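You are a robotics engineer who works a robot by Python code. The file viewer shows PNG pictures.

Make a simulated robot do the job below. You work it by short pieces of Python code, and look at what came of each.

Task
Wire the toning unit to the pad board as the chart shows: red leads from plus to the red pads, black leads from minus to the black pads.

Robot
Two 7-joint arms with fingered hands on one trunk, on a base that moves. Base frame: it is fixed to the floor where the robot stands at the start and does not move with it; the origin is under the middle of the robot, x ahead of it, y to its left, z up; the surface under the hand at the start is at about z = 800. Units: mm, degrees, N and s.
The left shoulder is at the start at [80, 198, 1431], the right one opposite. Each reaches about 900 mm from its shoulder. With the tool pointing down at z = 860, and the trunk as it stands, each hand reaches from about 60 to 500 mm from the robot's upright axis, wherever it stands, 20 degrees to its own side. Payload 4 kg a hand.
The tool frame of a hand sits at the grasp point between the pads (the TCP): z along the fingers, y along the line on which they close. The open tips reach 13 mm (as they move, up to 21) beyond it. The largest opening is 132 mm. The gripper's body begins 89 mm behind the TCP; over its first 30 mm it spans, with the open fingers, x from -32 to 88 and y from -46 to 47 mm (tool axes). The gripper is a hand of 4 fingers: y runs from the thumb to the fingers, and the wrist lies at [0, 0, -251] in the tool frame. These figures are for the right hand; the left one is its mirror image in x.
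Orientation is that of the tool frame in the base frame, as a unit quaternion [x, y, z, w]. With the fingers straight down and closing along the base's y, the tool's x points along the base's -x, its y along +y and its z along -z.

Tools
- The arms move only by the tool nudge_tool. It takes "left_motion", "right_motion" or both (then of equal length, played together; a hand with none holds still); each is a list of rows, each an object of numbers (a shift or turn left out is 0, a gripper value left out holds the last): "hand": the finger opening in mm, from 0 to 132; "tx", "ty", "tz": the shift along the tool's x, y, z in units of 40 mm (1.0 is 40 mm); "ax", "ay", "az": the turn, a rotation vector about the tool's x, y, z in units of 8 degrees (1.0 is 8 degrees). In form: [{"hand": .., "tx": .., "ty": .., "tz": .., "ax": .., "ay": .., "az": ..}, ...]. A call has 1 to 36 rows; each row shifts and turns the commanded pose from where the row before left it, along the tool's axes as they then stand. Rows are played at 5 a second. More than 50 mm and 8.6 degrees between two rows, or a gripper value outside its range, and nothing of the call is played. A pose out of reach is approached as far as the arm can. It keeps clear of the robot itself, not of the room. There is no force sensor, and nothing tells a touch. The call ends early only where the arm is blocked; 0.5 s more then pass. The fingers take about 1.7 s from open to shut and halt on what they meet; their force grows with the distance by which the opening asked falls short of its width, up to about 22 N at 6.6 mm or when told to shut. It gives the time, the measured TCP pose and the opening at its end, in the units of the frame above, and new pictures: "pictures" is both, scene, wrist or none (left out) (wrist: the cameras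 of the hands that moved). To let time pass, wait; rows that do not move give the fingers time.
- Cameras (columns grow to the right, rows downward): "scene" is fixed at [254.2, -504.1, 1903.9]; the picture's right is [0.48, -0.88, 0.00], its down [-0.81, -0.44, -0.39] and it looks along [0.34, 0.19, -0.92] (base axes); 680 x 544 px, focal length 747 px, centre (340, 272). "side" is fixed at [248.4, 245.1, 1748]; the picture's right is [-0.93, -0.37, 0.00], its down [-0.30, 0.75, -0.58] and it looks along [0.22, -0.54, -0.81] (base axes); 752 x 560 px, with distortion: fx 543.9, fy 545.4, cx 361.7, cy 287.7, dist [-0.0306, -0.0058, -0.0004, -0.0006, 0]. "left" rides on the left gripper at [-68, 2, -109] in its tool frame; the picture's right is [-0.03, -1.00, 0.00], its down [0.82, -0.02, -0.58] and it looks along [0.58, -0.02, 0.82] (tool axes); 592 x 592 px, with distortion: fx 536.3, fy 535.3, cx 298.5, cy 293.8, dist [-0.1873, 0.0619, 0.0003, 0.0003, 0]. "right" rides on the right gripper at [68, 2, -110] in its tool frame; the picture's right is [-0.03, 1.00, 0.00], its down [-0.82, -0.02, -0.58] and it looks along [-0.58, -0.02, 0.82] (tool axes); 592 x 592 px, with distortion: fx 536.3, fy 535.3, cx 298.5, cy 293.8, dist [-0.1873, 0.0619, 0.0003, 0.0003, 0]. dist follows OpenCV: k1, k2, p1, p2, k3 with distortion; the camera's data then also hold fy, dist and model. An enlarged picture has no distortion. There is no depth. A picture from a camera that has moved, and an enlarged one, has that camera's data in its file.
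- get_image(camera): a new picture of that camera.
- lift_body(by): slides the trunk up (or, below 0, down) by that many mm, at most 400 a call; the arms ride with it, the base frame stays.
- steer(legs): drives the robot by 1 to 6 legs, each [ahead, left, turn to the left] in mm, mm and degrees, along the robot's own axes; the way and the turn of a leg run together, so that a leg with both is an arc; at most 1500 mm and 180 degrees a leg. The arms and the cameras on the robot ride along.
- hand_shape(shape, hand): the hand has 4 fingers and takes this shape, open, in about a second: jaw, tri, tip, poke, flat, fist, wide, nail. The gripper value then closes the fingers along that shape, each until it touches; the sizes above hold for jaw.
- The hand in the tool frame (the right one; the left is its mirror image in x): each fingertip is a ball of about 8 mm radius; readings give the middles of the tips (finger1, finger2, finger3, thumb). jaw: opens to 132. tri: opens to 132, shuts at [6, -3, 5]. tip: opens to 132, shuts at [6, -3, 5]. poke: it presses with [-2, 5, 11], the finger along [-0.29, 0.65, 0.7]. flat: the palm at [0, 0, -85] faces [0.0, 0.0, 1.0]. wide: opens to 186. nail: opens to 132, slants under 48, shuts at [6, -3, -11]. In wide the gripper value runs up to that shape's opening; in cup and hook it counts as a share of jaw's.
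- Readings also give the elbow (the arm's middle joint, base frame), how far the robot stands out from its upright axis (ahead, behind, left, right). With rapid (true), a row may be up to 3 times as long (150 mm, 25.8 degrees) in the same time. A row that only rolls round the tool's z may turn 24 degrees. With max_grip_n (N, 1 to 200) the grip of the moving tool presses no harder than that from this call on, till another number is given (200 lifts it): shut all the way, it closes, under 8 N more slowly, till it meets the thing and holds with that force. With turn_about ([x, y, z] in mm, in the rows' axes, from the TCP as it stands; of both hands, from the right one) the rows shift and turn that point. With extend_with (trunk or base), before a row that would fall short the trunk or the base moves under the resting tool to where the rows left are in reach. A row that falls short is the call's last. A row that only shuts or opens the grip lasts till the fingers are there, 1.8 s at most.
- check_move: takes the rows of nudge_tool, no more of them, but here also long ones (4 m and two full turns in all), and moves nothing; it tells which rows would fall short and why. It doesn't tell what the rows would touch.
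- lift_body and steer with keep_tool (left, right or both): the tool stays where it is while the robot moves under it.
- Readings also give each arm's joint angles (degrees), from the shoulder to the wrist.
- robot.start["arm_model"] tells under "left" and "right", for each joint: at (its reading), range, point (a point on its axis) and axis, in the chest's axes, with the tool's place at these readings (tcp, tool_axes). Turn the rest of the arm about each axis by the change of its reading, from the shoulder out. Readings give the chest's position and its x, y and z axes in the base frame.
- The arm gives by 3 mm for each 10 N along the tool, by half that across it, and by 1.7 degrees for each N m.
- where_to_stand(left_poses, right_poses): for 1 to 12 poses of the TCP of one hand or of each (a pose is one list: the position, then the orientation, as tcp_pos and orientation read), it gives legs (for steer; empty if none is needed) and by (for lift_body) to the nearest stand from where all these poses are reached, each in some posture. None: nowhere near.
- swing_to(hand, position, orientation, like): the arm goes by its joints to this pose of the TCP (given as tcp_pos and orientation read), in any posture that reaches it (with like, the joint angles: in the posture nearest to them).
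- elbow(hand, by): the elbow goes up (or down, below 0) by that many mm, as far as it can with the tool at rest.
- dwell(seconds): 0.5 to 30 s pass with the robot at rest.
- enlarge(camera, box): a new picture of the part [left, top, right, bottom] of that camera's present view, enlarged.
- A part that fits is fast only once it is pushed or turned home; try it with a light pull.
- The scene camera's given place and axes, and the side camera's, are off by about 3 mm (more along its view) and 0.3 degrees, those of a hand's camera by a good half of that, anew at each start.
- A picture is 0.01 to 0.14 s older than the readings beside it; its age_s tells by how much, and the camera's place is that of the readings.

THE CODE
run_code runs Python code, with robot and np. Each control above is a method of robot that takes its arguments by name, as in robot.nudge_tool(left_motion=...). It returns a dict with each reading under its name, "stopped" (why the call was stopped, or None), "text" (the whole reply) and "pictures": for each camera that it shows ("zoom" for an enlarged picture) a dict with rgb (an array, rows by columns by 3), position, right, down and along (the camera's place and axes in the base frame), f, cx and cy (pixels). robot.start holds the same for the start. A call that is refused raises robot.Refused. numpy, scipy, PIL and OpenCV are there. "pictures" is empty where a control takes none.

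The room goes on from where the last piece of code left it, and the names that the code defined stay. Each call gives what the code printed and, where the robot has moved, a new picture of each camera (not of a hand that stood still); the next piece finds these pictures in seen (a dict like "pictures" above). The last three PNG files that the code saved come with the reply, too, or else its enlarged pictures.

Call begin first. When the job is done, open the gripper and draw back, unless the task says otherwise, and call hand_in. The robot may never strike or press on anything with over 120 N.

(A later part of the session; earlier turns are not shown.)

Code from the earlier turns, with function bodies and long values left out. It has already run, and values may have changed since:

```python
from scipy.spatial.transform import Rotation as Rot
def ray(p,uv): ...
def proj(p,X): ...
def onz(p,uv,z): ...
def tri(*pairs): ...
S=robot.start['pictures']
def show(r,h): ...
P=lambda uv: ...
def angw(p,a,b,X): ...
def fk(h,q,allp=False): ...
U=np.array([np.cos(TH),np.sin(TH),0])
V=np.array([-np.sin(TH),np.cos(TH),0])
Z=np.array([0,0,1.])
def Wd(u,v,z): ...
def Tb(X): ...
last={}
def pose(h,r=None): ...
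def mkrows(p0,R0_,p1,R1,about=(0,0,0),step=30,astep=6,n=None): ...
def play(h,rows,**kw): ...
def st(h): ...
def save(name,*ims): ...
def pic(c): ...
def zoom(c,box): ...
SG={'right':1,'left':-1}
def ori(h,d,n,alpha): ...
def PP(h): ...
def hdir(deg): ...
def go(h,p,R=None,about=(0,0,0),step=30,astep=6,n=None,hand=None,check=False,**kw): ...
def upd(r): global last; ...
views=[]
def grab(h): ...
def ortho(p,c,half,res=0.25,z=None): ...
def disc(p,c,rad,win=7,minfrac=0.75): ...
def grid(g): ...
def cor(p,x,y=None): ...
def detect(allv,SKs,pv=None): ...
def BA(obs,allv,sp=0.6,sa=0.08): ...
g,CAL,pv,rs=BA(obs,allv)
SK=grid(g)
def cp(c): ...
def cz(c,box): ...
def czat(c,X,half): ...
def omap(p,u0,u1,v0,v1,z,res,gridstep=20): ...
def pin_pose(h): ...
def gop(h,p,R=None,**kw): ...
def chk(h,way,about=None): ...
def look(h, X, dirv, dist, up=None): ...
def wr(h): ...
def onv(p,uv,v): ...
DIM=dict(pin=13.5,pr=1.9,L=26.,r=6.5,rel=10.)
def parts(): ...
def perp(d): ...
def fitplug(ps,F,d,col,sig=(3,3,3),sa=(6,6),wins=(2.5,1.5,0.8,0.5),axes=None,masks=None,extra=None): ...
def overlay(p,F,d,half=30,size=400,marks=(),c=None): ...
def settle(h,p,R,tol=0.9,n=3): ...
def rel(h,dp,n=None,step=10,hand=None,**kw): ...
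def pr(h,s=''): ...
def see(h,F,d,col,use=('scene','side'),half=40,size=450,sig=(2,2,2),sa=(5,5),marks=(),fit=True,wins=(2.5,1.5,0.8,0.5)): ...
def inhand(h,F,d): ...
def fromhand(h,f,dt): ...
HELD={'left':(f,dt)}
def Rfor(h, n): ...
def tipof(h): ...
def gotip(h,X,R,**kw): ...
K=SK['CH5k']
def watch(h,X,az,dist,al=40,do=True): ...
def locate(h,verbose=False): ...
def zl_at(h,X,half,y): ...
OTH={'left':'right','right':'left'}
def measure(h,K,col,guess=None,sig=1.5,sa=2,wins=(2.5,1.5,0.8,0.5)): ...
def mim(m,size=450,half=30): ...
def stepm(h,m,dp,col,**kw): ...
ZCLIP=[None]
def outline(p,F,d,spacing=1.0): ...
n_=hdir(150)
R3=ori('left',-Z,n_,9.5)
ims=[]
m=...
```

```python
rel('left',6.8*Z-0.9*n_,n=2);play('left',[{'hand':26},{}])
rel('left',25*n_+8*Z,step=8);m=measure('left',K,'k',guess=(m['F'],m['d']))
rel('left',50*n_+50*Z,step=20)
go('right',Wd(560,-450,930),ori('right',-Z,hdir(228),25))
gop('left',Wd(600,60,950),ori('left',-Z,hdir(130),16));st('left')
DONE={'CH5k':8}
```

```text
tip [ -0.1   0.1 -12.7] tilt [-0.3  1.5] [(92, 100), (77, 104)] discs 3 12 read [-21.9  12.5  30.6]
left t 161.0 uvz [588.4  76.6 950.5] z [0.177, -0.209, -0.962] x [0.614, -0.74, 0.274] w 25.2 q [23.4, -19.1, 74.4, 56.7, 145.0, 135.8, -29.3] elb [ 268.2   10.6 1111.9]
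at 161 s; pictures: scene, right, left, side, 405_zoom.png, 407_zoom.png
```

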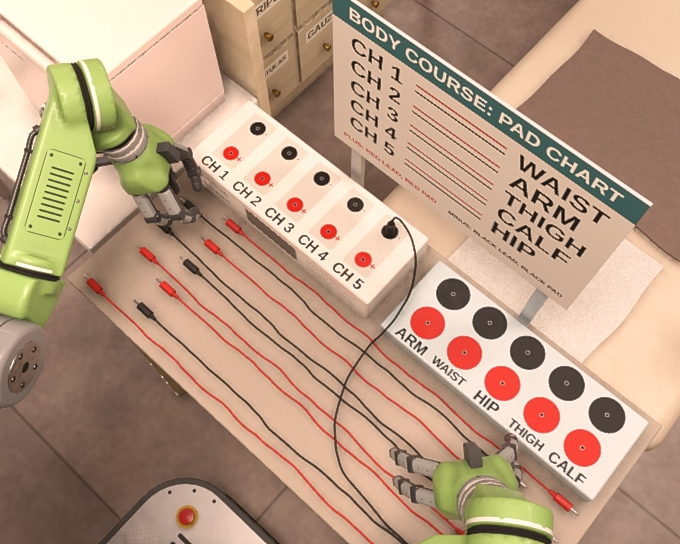

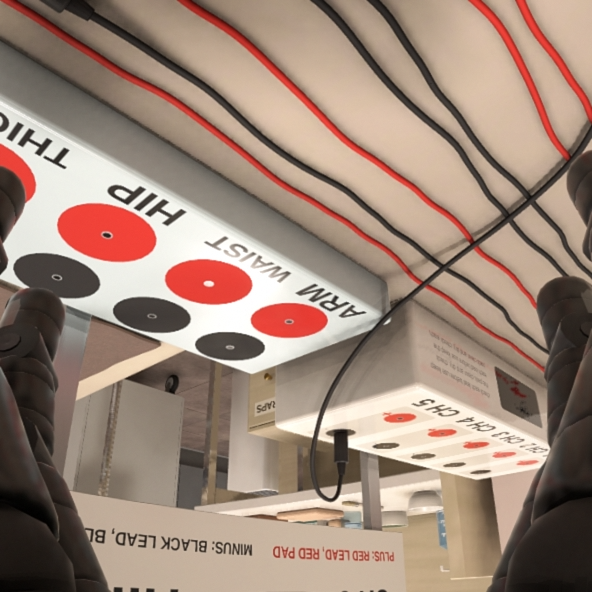

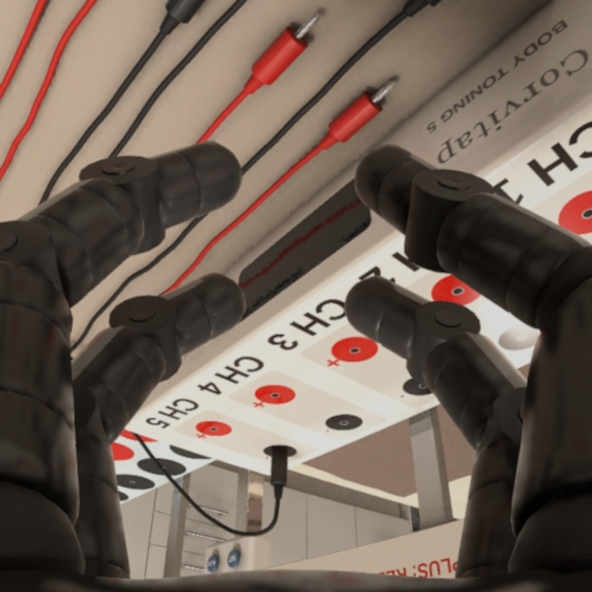

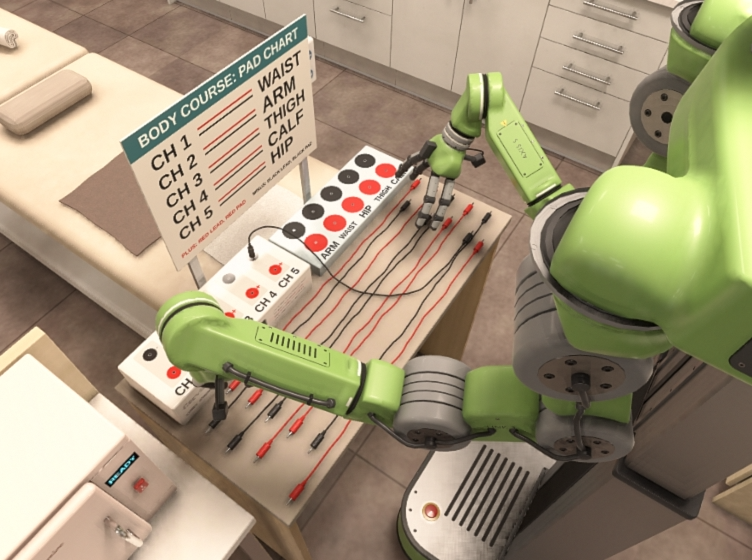

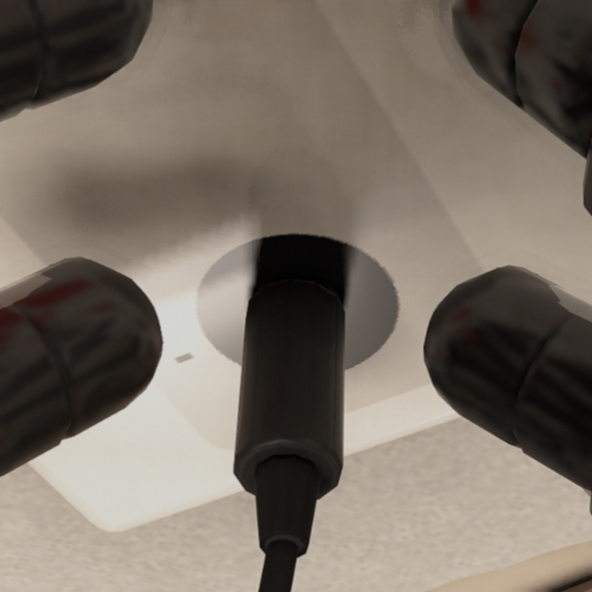

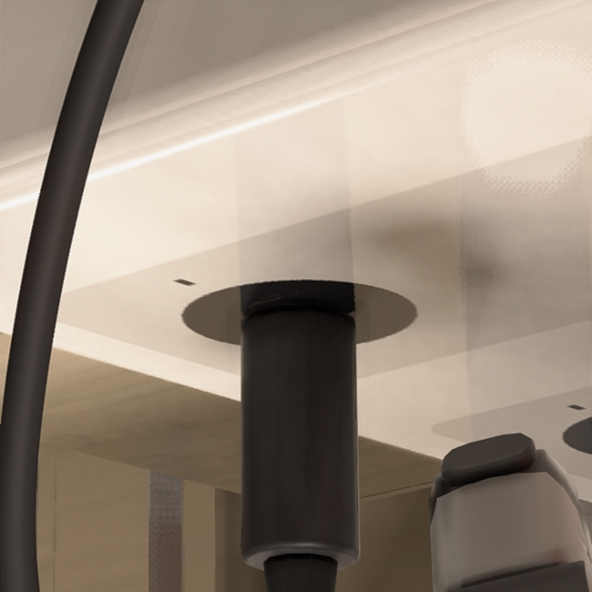

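```python
def flat(d):
    d=np.array(d,float)*[1,1,0];return d/np.linalg.norm(d)
def goc(h,way,step=25,astep=6,hand=None):
    # checked move of the pinch point through waypoints
    p0,R0_=pose(h);rows=[];a=PP(h)
    for p,R in way:
        p1=np.array(p)-R@a;rows+=mkrows(p0,R0_,p1,R,a,step=80,astep=15);p0,R0_=p1,R
    c=robot.check_move(**{h+'_motion':rows})
    if 'every row' not in c['text']: raise RuntimeError(c['text'][:400])
    p0,R0_=pose(h);rows=[]
    for p,R in way:
        p1=np.array(p)-R@a;rows+=mkrows(p0,R0_,p1,R,a,step=step,astep=astep);p0,R0_=p1,R
    if hand is not None: rows[0]['hand']=hand
    r=play(h,rows)
    if r['stopped'] or any('out of reach' in k for k in r): raise RuntimeError('move fell short')
def seeplug(h,F,d,col,room=('side',),zs=0.25,sig=3,sa=5):
    ZCLIP[0]=None
    pw=czat(h,F-8*d,120);pp=[czat(c,F-8*d,47) for c in room]
    F2,d2,info=fitplug([pw],F,d,col,sig=(sig,sig,zs),sa=(1,sa),wins=(4,2.5,1.5,0.8,0.5))
    print('  plug',Tb(F2),'az',round(np.degrees(np.arctan2(d2@V,d2@U)),1),'dz',round(d2[2],3),info)
    return F2,d2,np.hstack([overlay(p,F2,d2,45,450) for p in [pw]+pp])
def gpose(h,F,d,al=16,s=20.8,yaw=0):
    d=flat(d);G=F-s*d;G[2]=F[2]+1.0
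    return G,ori(h,Rot.from_rotvec(Z*np.radians(yaw)).apply(d),Z,al)
F=Wd(447,-611,806.8);d=-V
G,Rg=gpose('right',F,d)
goc('right',[(Wd(520,-540,930),ori('right',-Z,hdir(240),16)),(G+90*Z+20*U,Rg),(G+30*Z,Rg)],hand=21);upd(robot.dwell(seconds=0.5));st('right');wr('right')
F,d,im=seeplug('right',F,d,'k');save('a.png',im)
```

```text
right t 166.8 uvz [ 445.5 -593.8  858.5] z [-0.006, -0.96, -0.281] x [-0.0, -0.281, 0.96] w 22.7 q [-15.1, -28.6, 41.3, 63.0, 66.2, 124.6, -25.3] elb [ 167.3 -431.3 1037.8]
right J3 [  97.  -445.1 1196.4] J4 [ 166.7 -426.4 1040.3] wrist [ 443.5 -351.2  930.2] ax5 [0.94, 0.25, -0.25] ax6 [0.37, -0.26, -0.89]
  plug [ 447.5 -607.   806.7] az -90.0 dz 0.018 [(131, 137)]
at 167 s; pictures: scene, right, side, a.png
```

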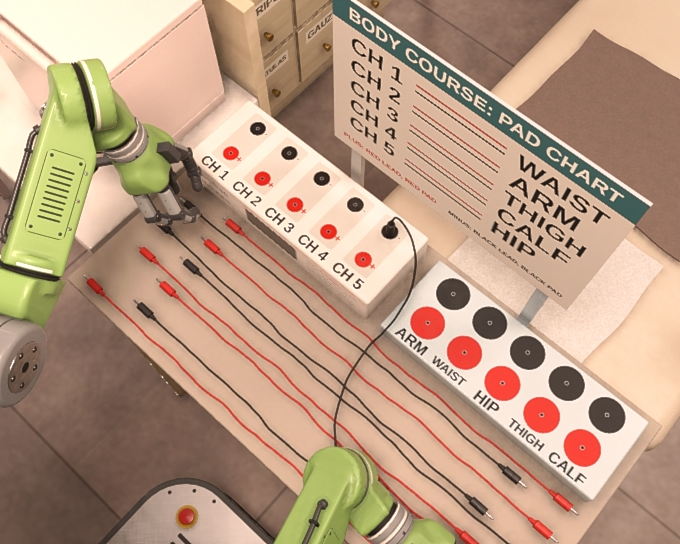

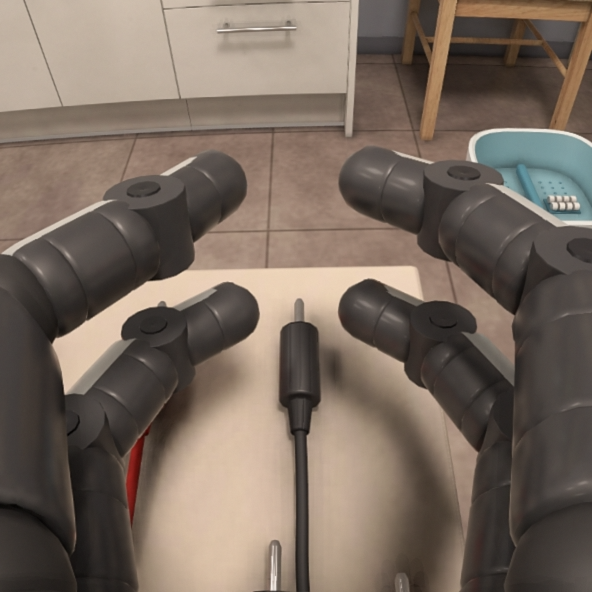

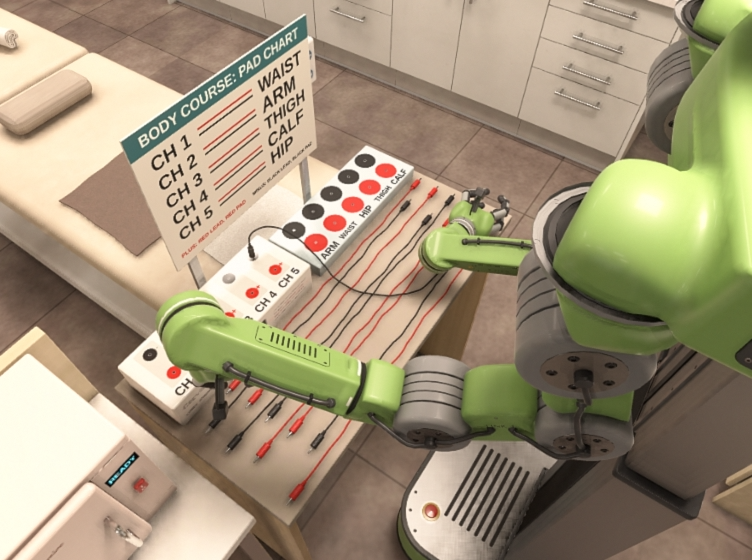

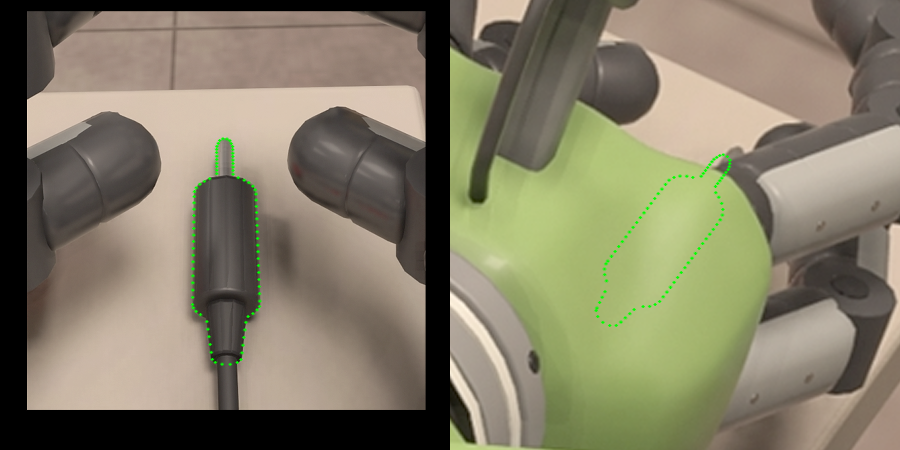

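```python
G,Rg=gpose('right',Wd(447.5,-609,806.8),d)
q=pin_pose('right')[0];gop('right',G+10*Z,Rg,step=8);upd(robot.dwell(seconds=0.5));pr('right')
F,d,im=seeplug('right',F,d,'k')
for i in range(6):
    rel('right',-2*Z,n=1);upd(robot.dwell(seconds=0.5));pr('right');F,d,im=seeplug('right',F,d,'k')
save('a.png',im)
```

```text
t 168.3 [ 449.7 -586.5  817. ] w 22.7
  plug [ 446.3 -607.3  806.3] az -90.1 dz 0.014 [(120, 132)]
 t 169.4 [ 450.1 -586.5  815.2] w 22.7
  plug [ 446.4 -608.9  806.2] az -90.1 dz 0.025 [(121, 133)]
 t 170.3 [ 449.9 -586.1  814. ] w 22.7
  plug [ 444.8 -607.7  806. ] az -90.2 dz 0.024 [(122, 133)]
 t 171.4 [ 449.9 -585.9  810.6] w 22.7
  plug [ 447.5 -608.9  805.8] az -90.1 dz 0.024 [(127, 134)]
 t 172.6 [ 448.8 -586.   809. ] w 22.7
  plug [ 446.8 -609.5  805.8] az -90.1 dz 0.027 [(127, 134)]
 t 173.7 [ 449.  -586.3  807.8] w 21.7
  plug [ 446.3 -609.4  806. ] az -90.1 dz 0.04 [(114, 132)]
 t 174.5 [ 450.3 -586.1  806.9] w 22.1
  plug [ 446.9 -609.6  806.1] az -89.9 dz 0.038 [(124, 133)]
at 175 s; pictures: scene, right, side, a.png
```

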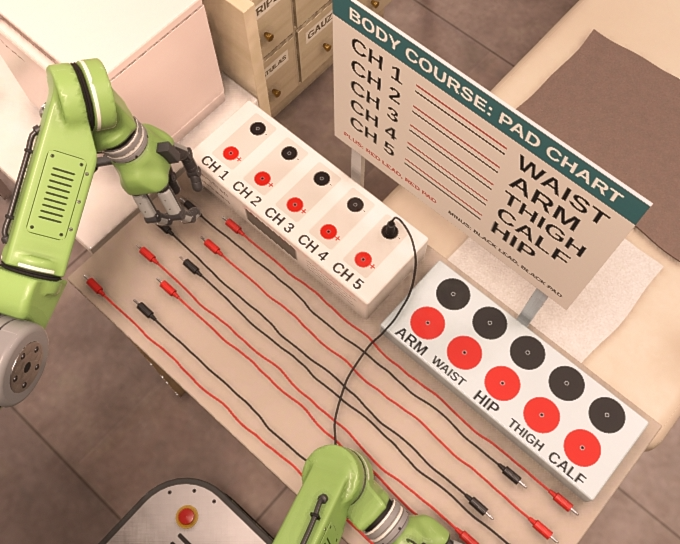

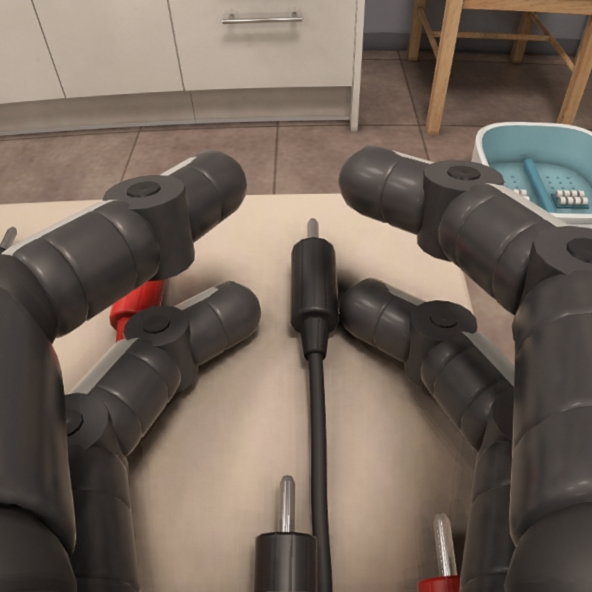

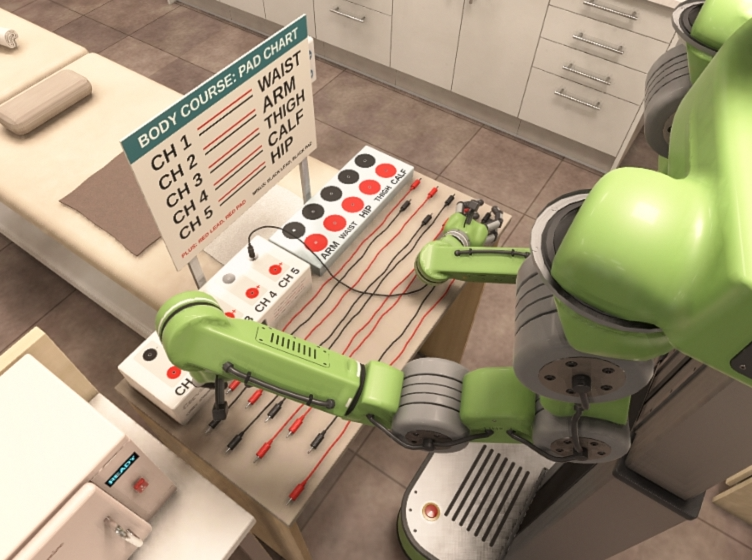

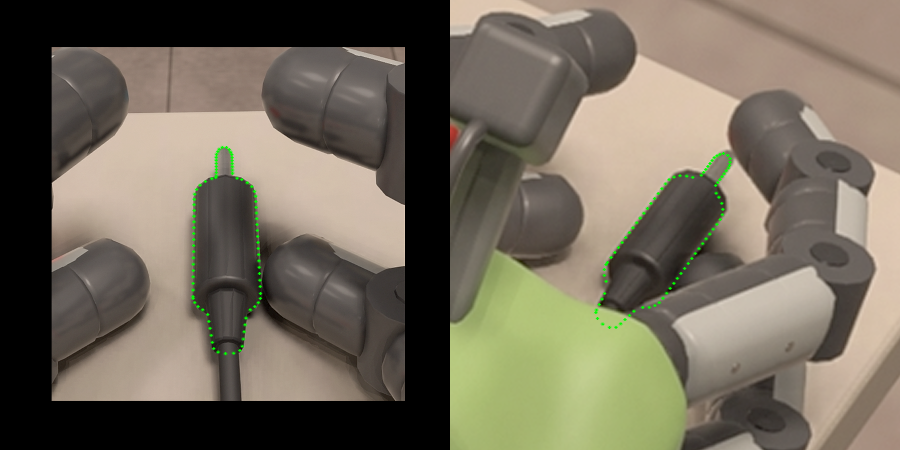

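```python
rel('right',4*Z,n=1);rel('right',-3.2*U-0.5*V,n=1);rel('right',-1.6*Z,n=1);pr('right')
F,d,im=seeplug('right',F,d,'k')
def handfit(h,col,f=None,dt=None,room=('scene','side'),depth=0.8):
    ZCLIP[0]=None
    if f is None: f,dt=HELD[h]
    F,d=fromhand(h,f,dt);pw=czat(h,F-6*d,110)
    A=np.stack([pw['right'],pw['down'],pw['along']],1)
    F2,d2,info=fitplug([pw],F,d,col,sig=(2,2,depth),sa=(3,3),axes=A)
    f2,dt2=inhand(h,F2,d2);HELD[h]=(f2,dt2)
    c=np.array([SG[h],0,0.]);nt=c-dt2*(c@dt2);nt/=np.linalg.norm(nt)
    print('  held s',round(f2@dt2,1),'off',round(f2@nt,1),'y',round(f2[1],1),'alpha',round(np.degrees(np.arctan2(dt2@c,dt2[2])),1),'yaw',round(np.degrees(dt2[1]),1),info)
    return overlay(pw,F2,d2,40,450)
def close(h,F,d):
    f,dt=inhand(h,F,d);f[1]=0;HELD[h]=(f,dt)
    play(h,[{'hand':15}]);play(h,[{'hand':5},{},{}])
close('right',F,flat(d));im1=handfit('right','k')
rel('right',25*Z,step=6);im2=handfit('right','k');print(last['right_fingertips'])
save('a.png',im,im1,im2)
```

```text
t 176.5 [ 446.4 -588.   808.1] w 22.5
  plug [ 446.1 -608.3  806. ] az -90.1 dz 0.028 [(128, 134)]
  held s 19.3 off -2.6 y -0.5 alpha 17.2 yaw -0.7 [(110, 135)]
  held s 18.2 off -4.7 y -2.0 alpha 23.7 yaw -0.3 [(105, 137)]
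[[18.5, 4.1, 1.3], [-17.6, 11.5, 3.6], [-18.1, -11.0, 4.6], [18.4, -7.2, 2.5]]
at 185 s; pictures: scene, right, side, a.png
```

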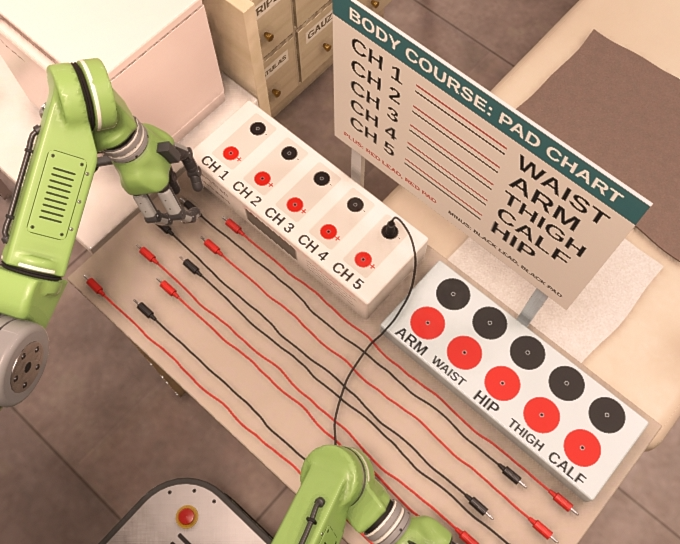

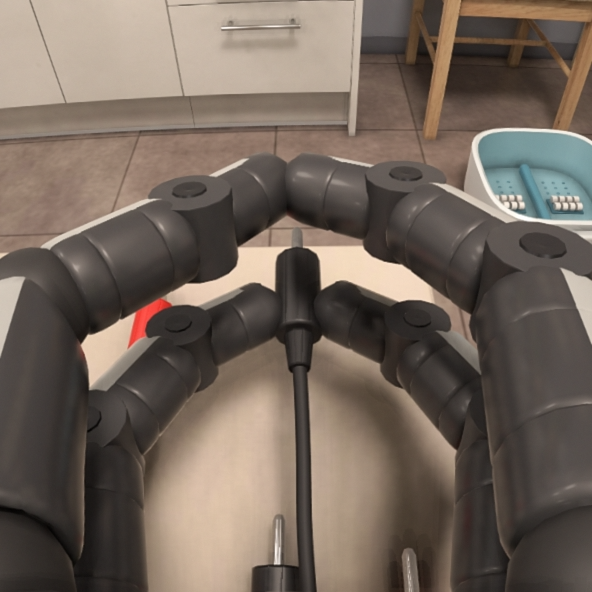

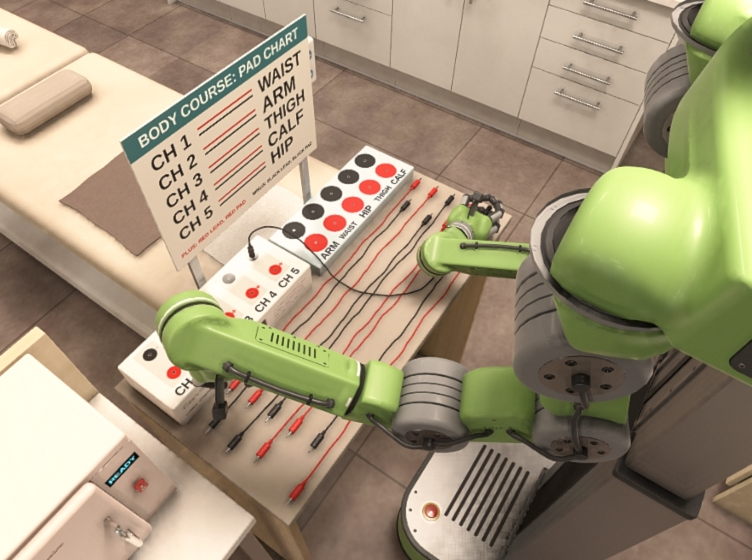

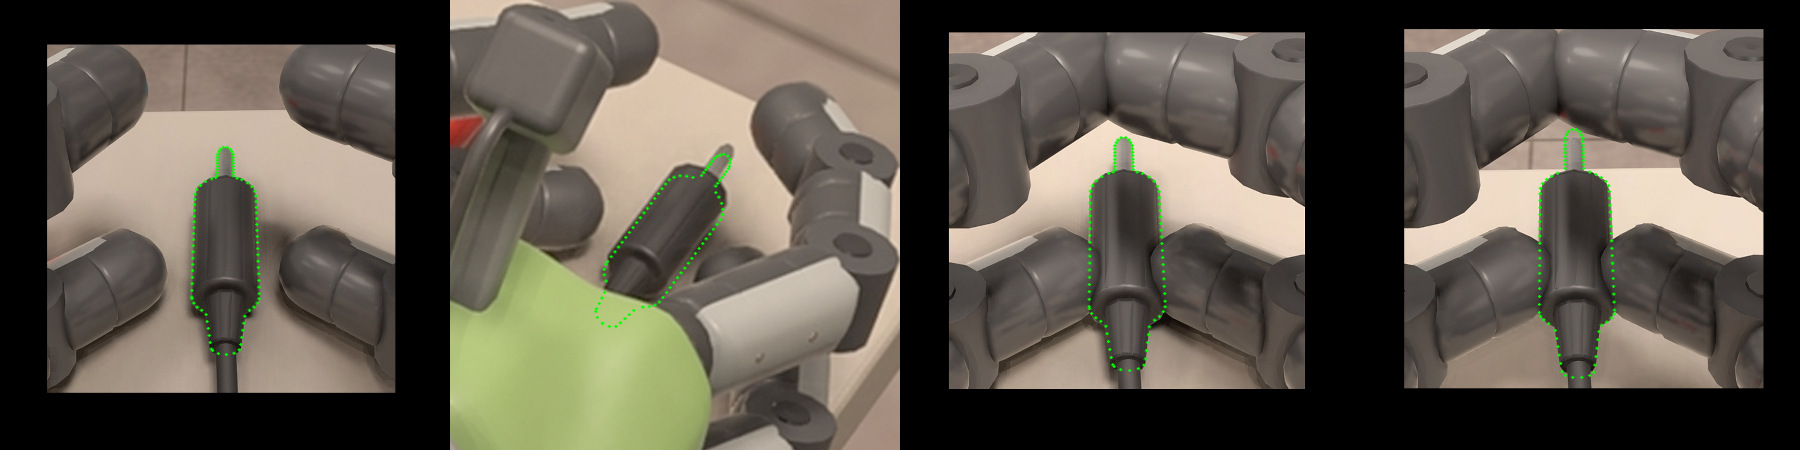

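```python
MOUNT={}
for h in SG:
    p,R=pose(h,robot.start);c=S[h];A=np.stack([c['right'],c['down'],c['along']],1);u_,_,vt=np.linalg.svd(A);A=u_@vt
    MOUNT[h]=(R.T@(c['position']-p),R.T@A);print(MOUNT[h][0],MOUNT[h][1].round(3).tolist())
def toolof(h,q):
    # tool pose that goes with a corrected camera q
    A=np.stack([q['right'],q['down'],q['along']],1)@Rot.from_rotvec(np.radians(CAL[h][3:])).as_matrix().T
    pos=q['position']-A@CAL[h][:3];R=A@MOUNT[h][1].T
    return pos-R@MOUNT[h][0],R
def inh(h,q,F,d):
    p,R=toolof(h,q);return R.T@(F-p)-PP(h),R.T@d
def frh(h,q,f,dt):
    p,R=toolof(h,q);return p+R@(PP(h)+f),R@dt
def hinfo(h):
    f2,dt2=HELD[h];c=np.array([SG[h],0,0.]);nt=c-dt2*(c@dt2);nt/=np.linalg.norm(nt)
    return 's %.1f off %.1f y %.1f alpha %.1f yaw %.1f'%(f2@dt2,f2@nt,f2[1],np.degrees(np.arctan2(dt2@c,dt2[2])),np.degrees(dt2[1]))
def handfit(h,col,depth=0.6,sa=1.5):
    ZCLIP[0]=None
    F,d=fromhand(h,*HELD[h]);pw=czat(h,F-6*d,110);F,d=frh(h,pw,*HELD[h])
    A=np.stack([pw['right'],pw['down'],pw['along']],1)
    F2,d2,info=fitplug([pw],F,d,col,sig=(2,2,depth),sa=(sa,sa),axes=A)
    HELD[h]=inh(h,pw,F2,d2);print('  held',hinfo(h),info)
    return overlay(pw,F2,d2,40,400)
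a=np.radians(17);dt=np.array([np.sin(a),0,np.cos(a)]);HELD['right']=(20*dt-2*np.array([np.cos(a),0,-np.sin(a)]),dt)
im=handfit('right','k')
def watchpose(h,X,az,dist=400,al=25,off=0):
    Ro=ori(h,-Z,hdir(az),al);e=np.radians(90-al-35.3-off)
    pc=np.array(X)+dist*(np.cos(e)*hdir(az)+np.sin(e)*Z);pt=pc-Ro@MOUNT[h][0]
    return pt+Ro@PP(h),Ro
def tipway(h,X,R):
    f,dt=HELD[h];return (np.array(X)-R@(f+dt*DIM['pin']),R)
K=SK['ARMk'];n_=hdir(210)
w=watchpose('left',K+15*Z,135,400);print(Tb(w[0]));goc('left',[w],hand=132)
q,Rg=pin_pose('right')
goc('right',[(Wd(465,-560,880),Rg),(Wd(600,-400,920),Rfor('right',hdir(250))),tipway('right',K+45*Z+40*n_,Rfor('right',n_))],step=20,astep=5)
st('right');im2=handfit('right','k');save('a.png',im,im2)
```

```text
[  69.1    0.9 -108.3] [[-0.025, -0.816, -0.578], [1.0, -0.02, -0.015], [0.001, -0.578, 0.816]]
[ -67.9    1.4 -110. ] [[-0.025, 0.817, 0.576], [-1.0, -0.021, -0.015], [-0.0, -0.576, 0.817]]
  held s 19.3 off -1.7 y -2.0 alpha 17.8 yaw -0.6 [(120, 134)]
[ 620.7 -133.8  979.7]
right t 193.5 uvz [ 722.  -319.4  912.3] z [0.26, 0.165, -0.951] x [-0.824, -0.476, -0.308] w 9.4 q [-7.5, 17.8, 22.0, 72.4, 147.8, 117.6, 29.7] elb [ 359.6 -400.4 1069.7]
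  held s 19.2 off -2.0 y -2.3 alpha 17.8 yaw -1.2 [(114, 134)]
at 194 s; pictures: scene, right, left, side, a.png
```

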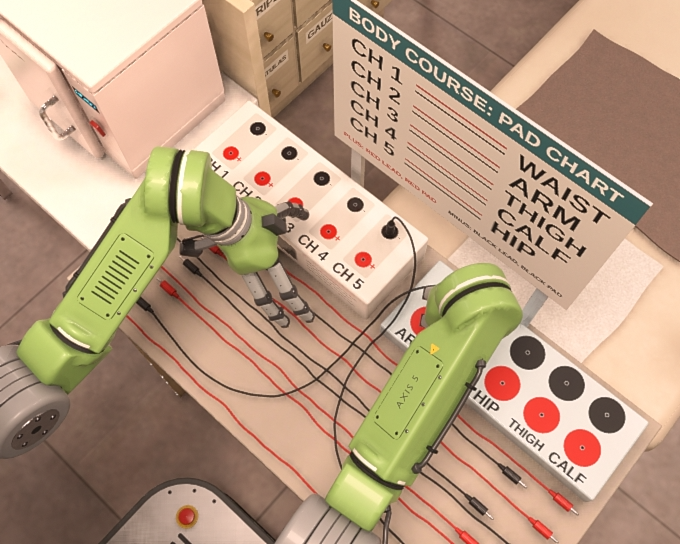

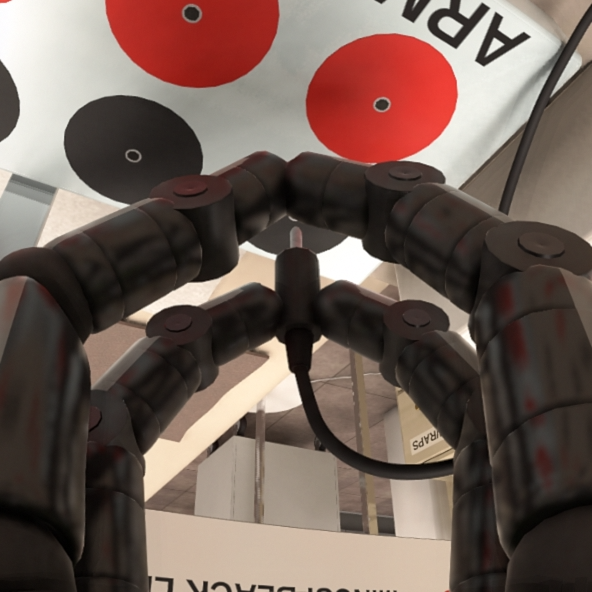

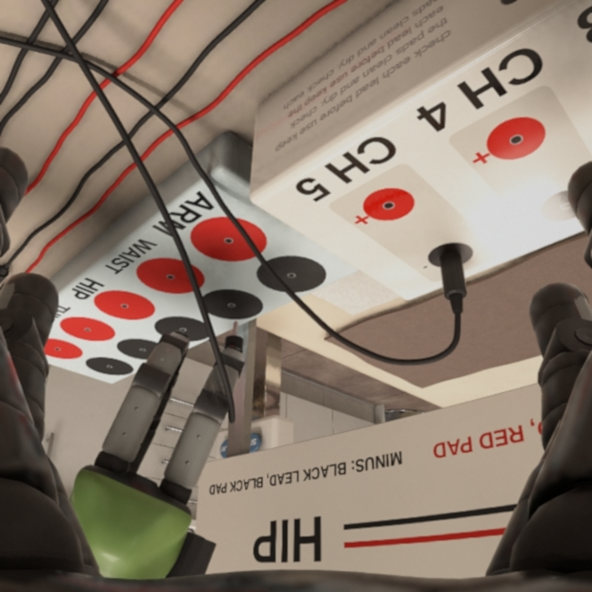

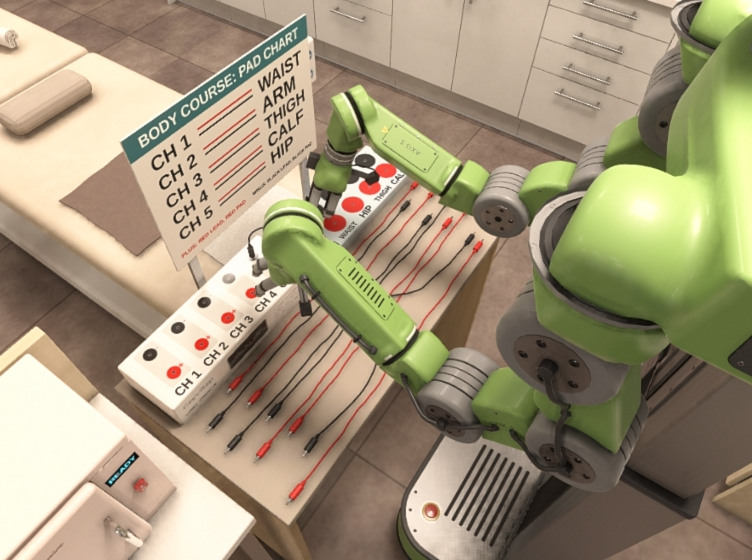

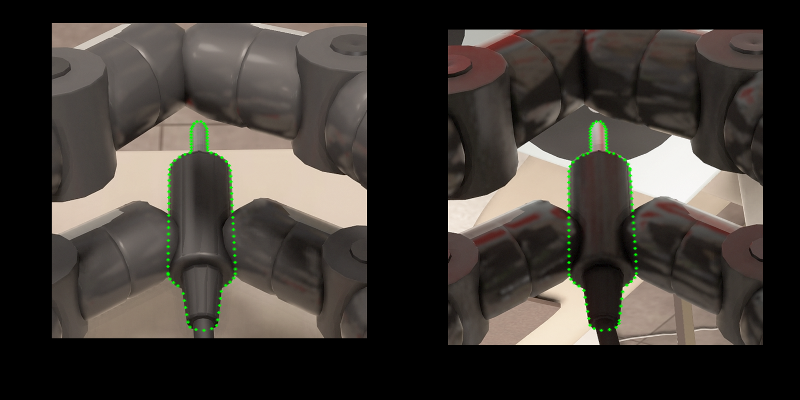

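```python
for h in SG:
    o=np.array([v['pose'][1].T@(v['p']['position']-v['pose'][0]) for v in views if v['cam']==h]);print(o.mean(0),o.std(0))
    dm=o.mean(0)-MOUNT[h][0];MOUNT[h]=(o.mean(0),MOUNT[h][1])
    if h=='right':HELD[h]=(HELD[h][0]+dm,HELD[h][1])
def measure(h,K,col,sig=1.5,sa=2,wins=(2.5,1.5,0.8,0.5),update=True,quiet=False):
    o=OTH[h];ZCLIP[0]=K[2]
    yl,ul=locate(h);yr,ur=locate(o)
    F,d=fromhand(h,*HELD[h]);pw=zl_at(h,F-4*d,115,yl);F,d=frh(h,pw,*HELD[h])
    po=zl_at(o,F-4*d,50,yr)
    F2,d2,info=fitplug([pw,po],F,d,col,sig=(sig,)*3,sa=(sa,sa),wins=wins)
    if update: HELD[h]=inh(h,pw,F2,d2)
    e=F2+d2*DIM['pin']-K
    if not quiet: print('  tip',Tb(e),'tilt',np.degrees(Tb(d2)[:2]),info,'discs',len(ul),len(ur),'|',hinfo(h))
    return dict(F=F2,d=d2,e=e,info=info,pw=pw,po=po,K=K,nd=(len(ul),len(ur)))
def relrot(h,dp,Rw,about):
    # relative move: shift dp of the point 'about' (tool frame) and world rotation Rw about it
    p,R=pose(h);R1=Rw@R;p1=p+R@about+dp-R1@about
    return play(h,mkrows(p,R,p1,R1,about,step=4,astep=2))
def align(h,m,col,height,lean=0,n=None):
    f,dt=HELD[h];want=-Z if lean==0 else -np.cos(np.radians(lean))*Z+np.sin(np.radians(lean))*n
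    ax=np.cross(m['d'],want);ax=ax if np.linalg.norm(ax)>np.radians(0.8) else ax*0
    relrot(h,height*Z-m['e'],Rot.from_rotvec(ax).as_matrix(),PP(h)+f+dt*DIM['pin']);upd(robot.dwell(seconds=0.5))
    return measure(h,m['K'],col)
goc('right',[tipway('right',K+11*Z,Rfor('right',n_))],step=10);upd(robot.dwell(seconds=0.5))
m=measure('right',K,'k',sig=2.5,wins=(4,2.5,1.5,0.8,0.5));im=mim(m,450,35)
save('a.png',im)
```

```text
[  68.3    1.7 -109.4] [0.6 0.7 0.8]
[ -69.2    1.7 -109.7] [0.8 0.9 0.4]
  tip [2.4 1.2 6.9] tilt [0.8 0.6] [(106, 132), (58, 143)] discs 2 9 | s 20.1 off -4.1 y -1.3 alpha 16.5 yaw -0.8
at 204 s; pictures: scene, right, side, a.png
```

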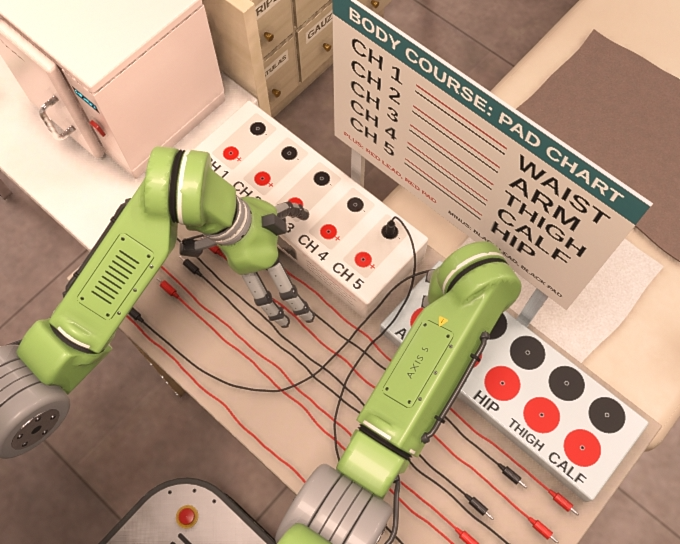

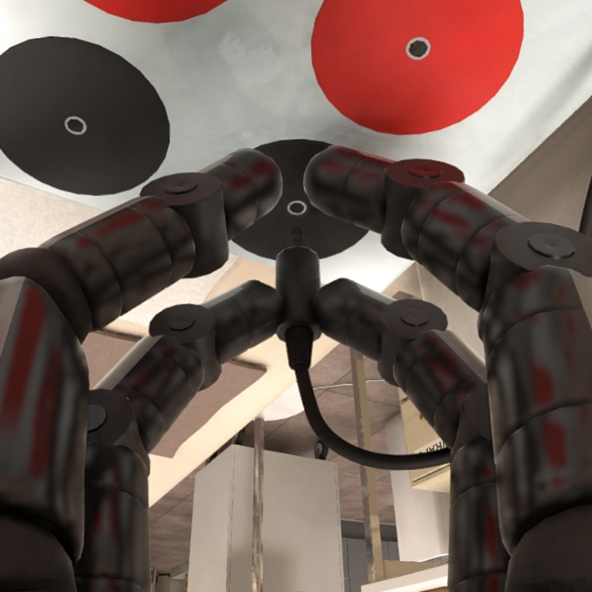

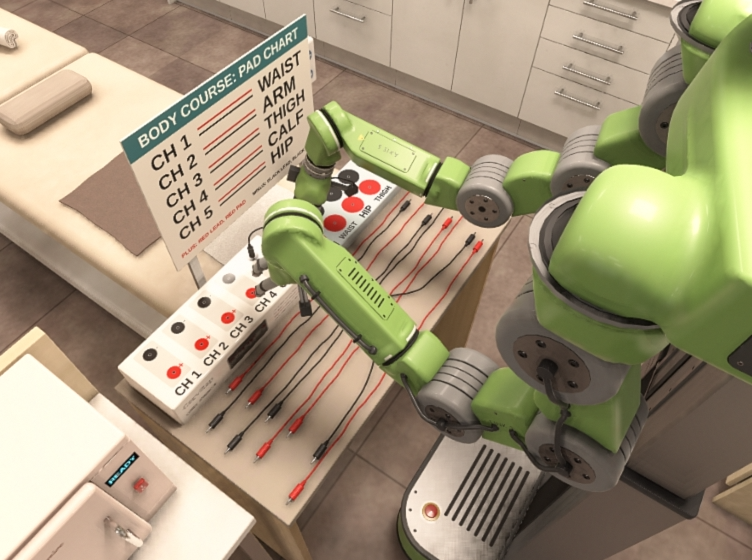

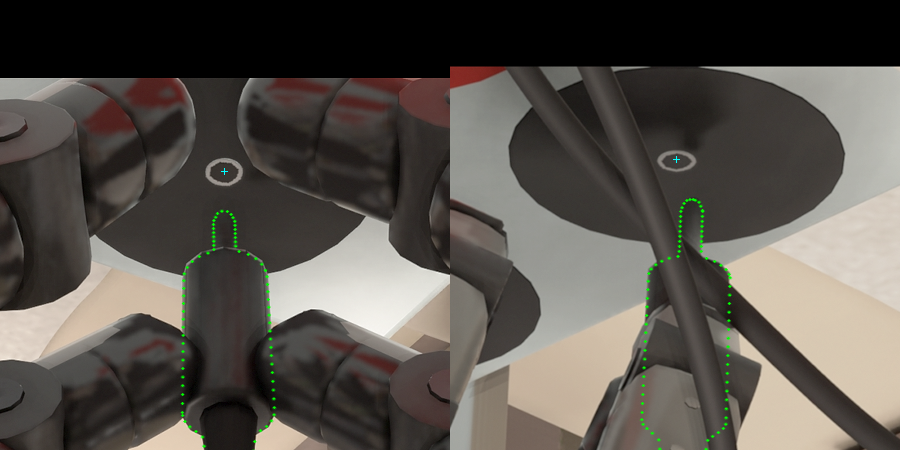

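```python
w=watchpose('left',K+15*Z,162,360,al=33);print(Tb(w[0]));goc('left',[w]);upd(robot.dwell(seconds=0.5))
m=measure('right',K,'k');im=mim(m,450,35)
for i in range(3):
    m=align('right',m,'k',2.5)
    if np.linalg.norm(m['e'][:2])<0.4:break
save('a.png',np.vstack([im,mim(m,450,25)]))
```

```text
[ 587.3 -228.   933.9]
  tip [2.3 1.  7. ] tilt [0.7 0.6] [(109, 132), (65, 147)] discs 2 8 | s 20.1 off -4.3 y -1.2 alpha 16.7 yaw -0.7
  tip [-0.2  0.5  2.9] tilt [0.2 0.6] [(107, 134), (70, 146)] discs 2 8 | s 20.2 off -4.3 y -1.1 alpha 16.5 yaw -0.3
  tip [ 0.1 -0.2  2. ] tilt [0.2 0.6] [(108, 134), (66, 146)] discs 2 8 | s 20.0 off -4.2 y -1.1 alpha 16.5 yaw -0.3
at 210 s; pictures: scene, right, left, side, a.png
```

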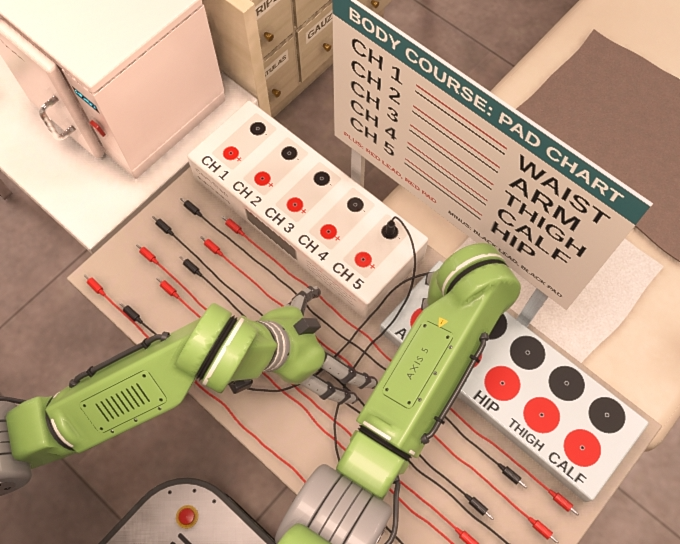

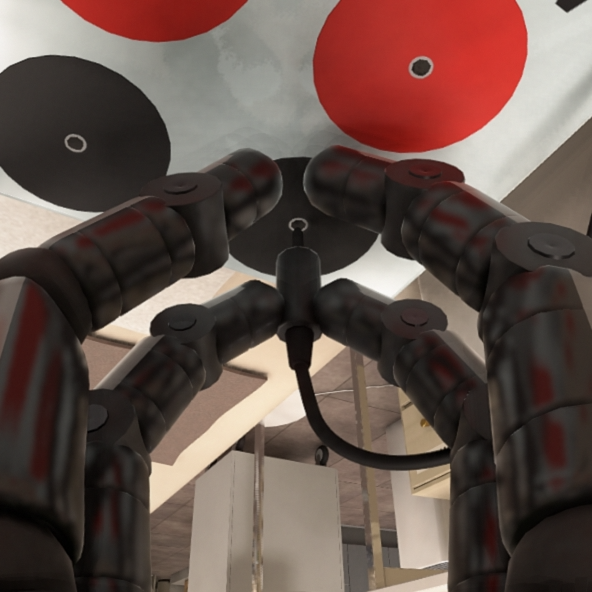

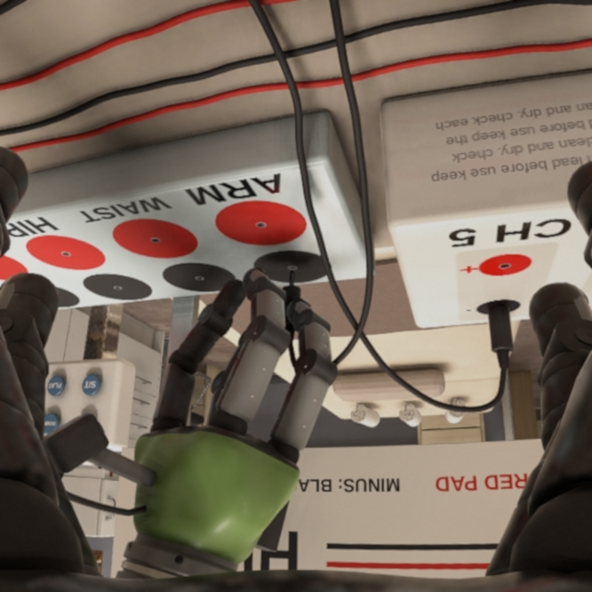

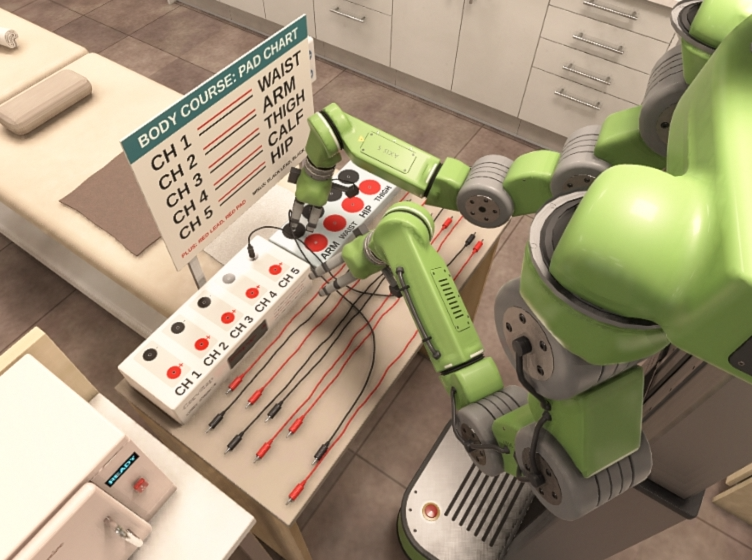

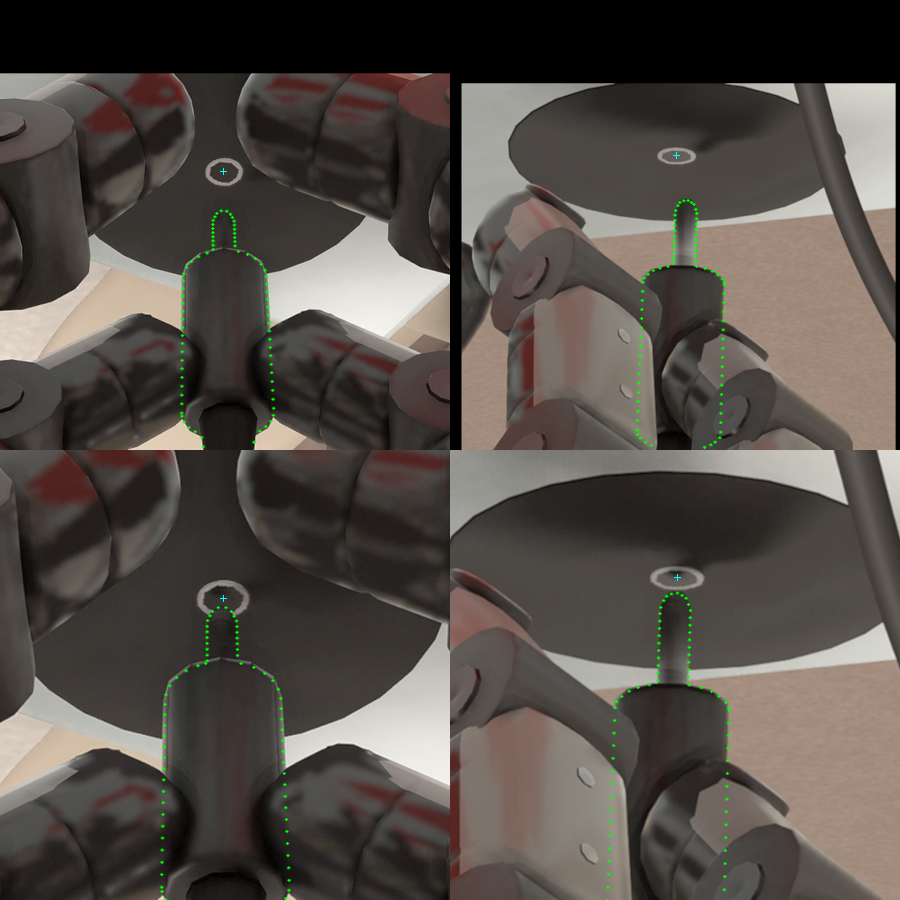

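```python
def push(h,m,col,n_,maxlag=11,first=5.0):
    z0=m['e'][2];cmd=0.;lat=np.zeros(3);hist=[z0];t0=m['d']*[1,1,0]*0
    for i in range(14):
        lag=m['e'][2]-(z0-cmd)
        if i==0: dz=first;dl=-m['e']*[1,1,0]
        else:
            dz=3.0 if m['e'][2]>-11.5 else 2.0
            tl=m['d']*[1,1,0]
            dl=tl*30*(np.linalg.norm(tl)>np.radians(0.7))+0.1*dz*n_
            if np.linalg.norm(dl)>1.3: dl*=1.3/np.linalg.norm(dl)
            lat+=dl
        if lag+dz>maxlag+1.5: print('  lag limit',round(lag,1));break
        rel(h,dl-dz*Z,step=3);cmd+=dz;upd(robot.dwell(seconds=0.5))
        m=measure(h,m['K'],col,sig=1.0,wins=(1.5,0.8,0.5),quiet=True);hist.append(m['e'][2])
        print('  %d tip %s tilt %s lag %.1f %s %s'%(i,Tb(m['e']),np.degrees(Tb(m['d'])[:2]),m['e'][2]-(z0-cmd),[a for a,b in m['info']],hinfo(h)))
        if np.linalg.norm(m['e'][:2])>1.6 or m['d'][2]>-0.99: print('  off course');break
        if i==0 and m['e'][2]>-0.8 and first-z0>2: print('  not entering');break
        if m['e'][2]<-12.2 and abs(hist[-1]-hist[-2])<0.35: print('  home');break
    m['lag']=m['e'][2]-(z0-cmd);m['lat']=lat
    return m
m=push('right',m,'k',n_);save('a.png',mim(m,600,30))
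```

```text
0 tip [ 0.  -0.1 -1.8] tilt [-0.2  0.8] lag 1.3 [88, 56] s 20.2 off -4.4 y -0.7 alpha 16.8 yaw 0.1
  1 tip [-0.3  0.  -4. ] tilt [-0.4 -0.5] lag 2.1 [88, 52] s 19.0 off -3.4 y -1.1 alpha 17.4 yaw -0.9
  2 tip [-0.2 -0.4 -6.9] tilt [-1.  -0.5] lag 2.2 [78, 33] s 20.2 off -5.7 y -1.3 alpha 17.9 yaw -0.6
  3 tip [-0.9 -0.8 -8.9] tilt [-4.7 -3.2] lag 3.1 [77, 46] s 19.9 off -7.6 y -1.4 alpha 22.6 yaw -1.0
  4 tip [-1.  -0.7 -9.8] tilt [-5.2 -3. ] lag 5.2 [76, 38] s 19.8 off -7.9 y -1.3 alpha 23.2 yaw -0.7
  5 tip [-1.2 -1.1 -9.4] tilt [-3.1 -2.5] lag 8.6 [63, 36] s 18.9 off -6.9 y -1.3 alpha 21.4 yaw -1.2
  off course
at 217 s; pictures: scene, right, side, a.png
```

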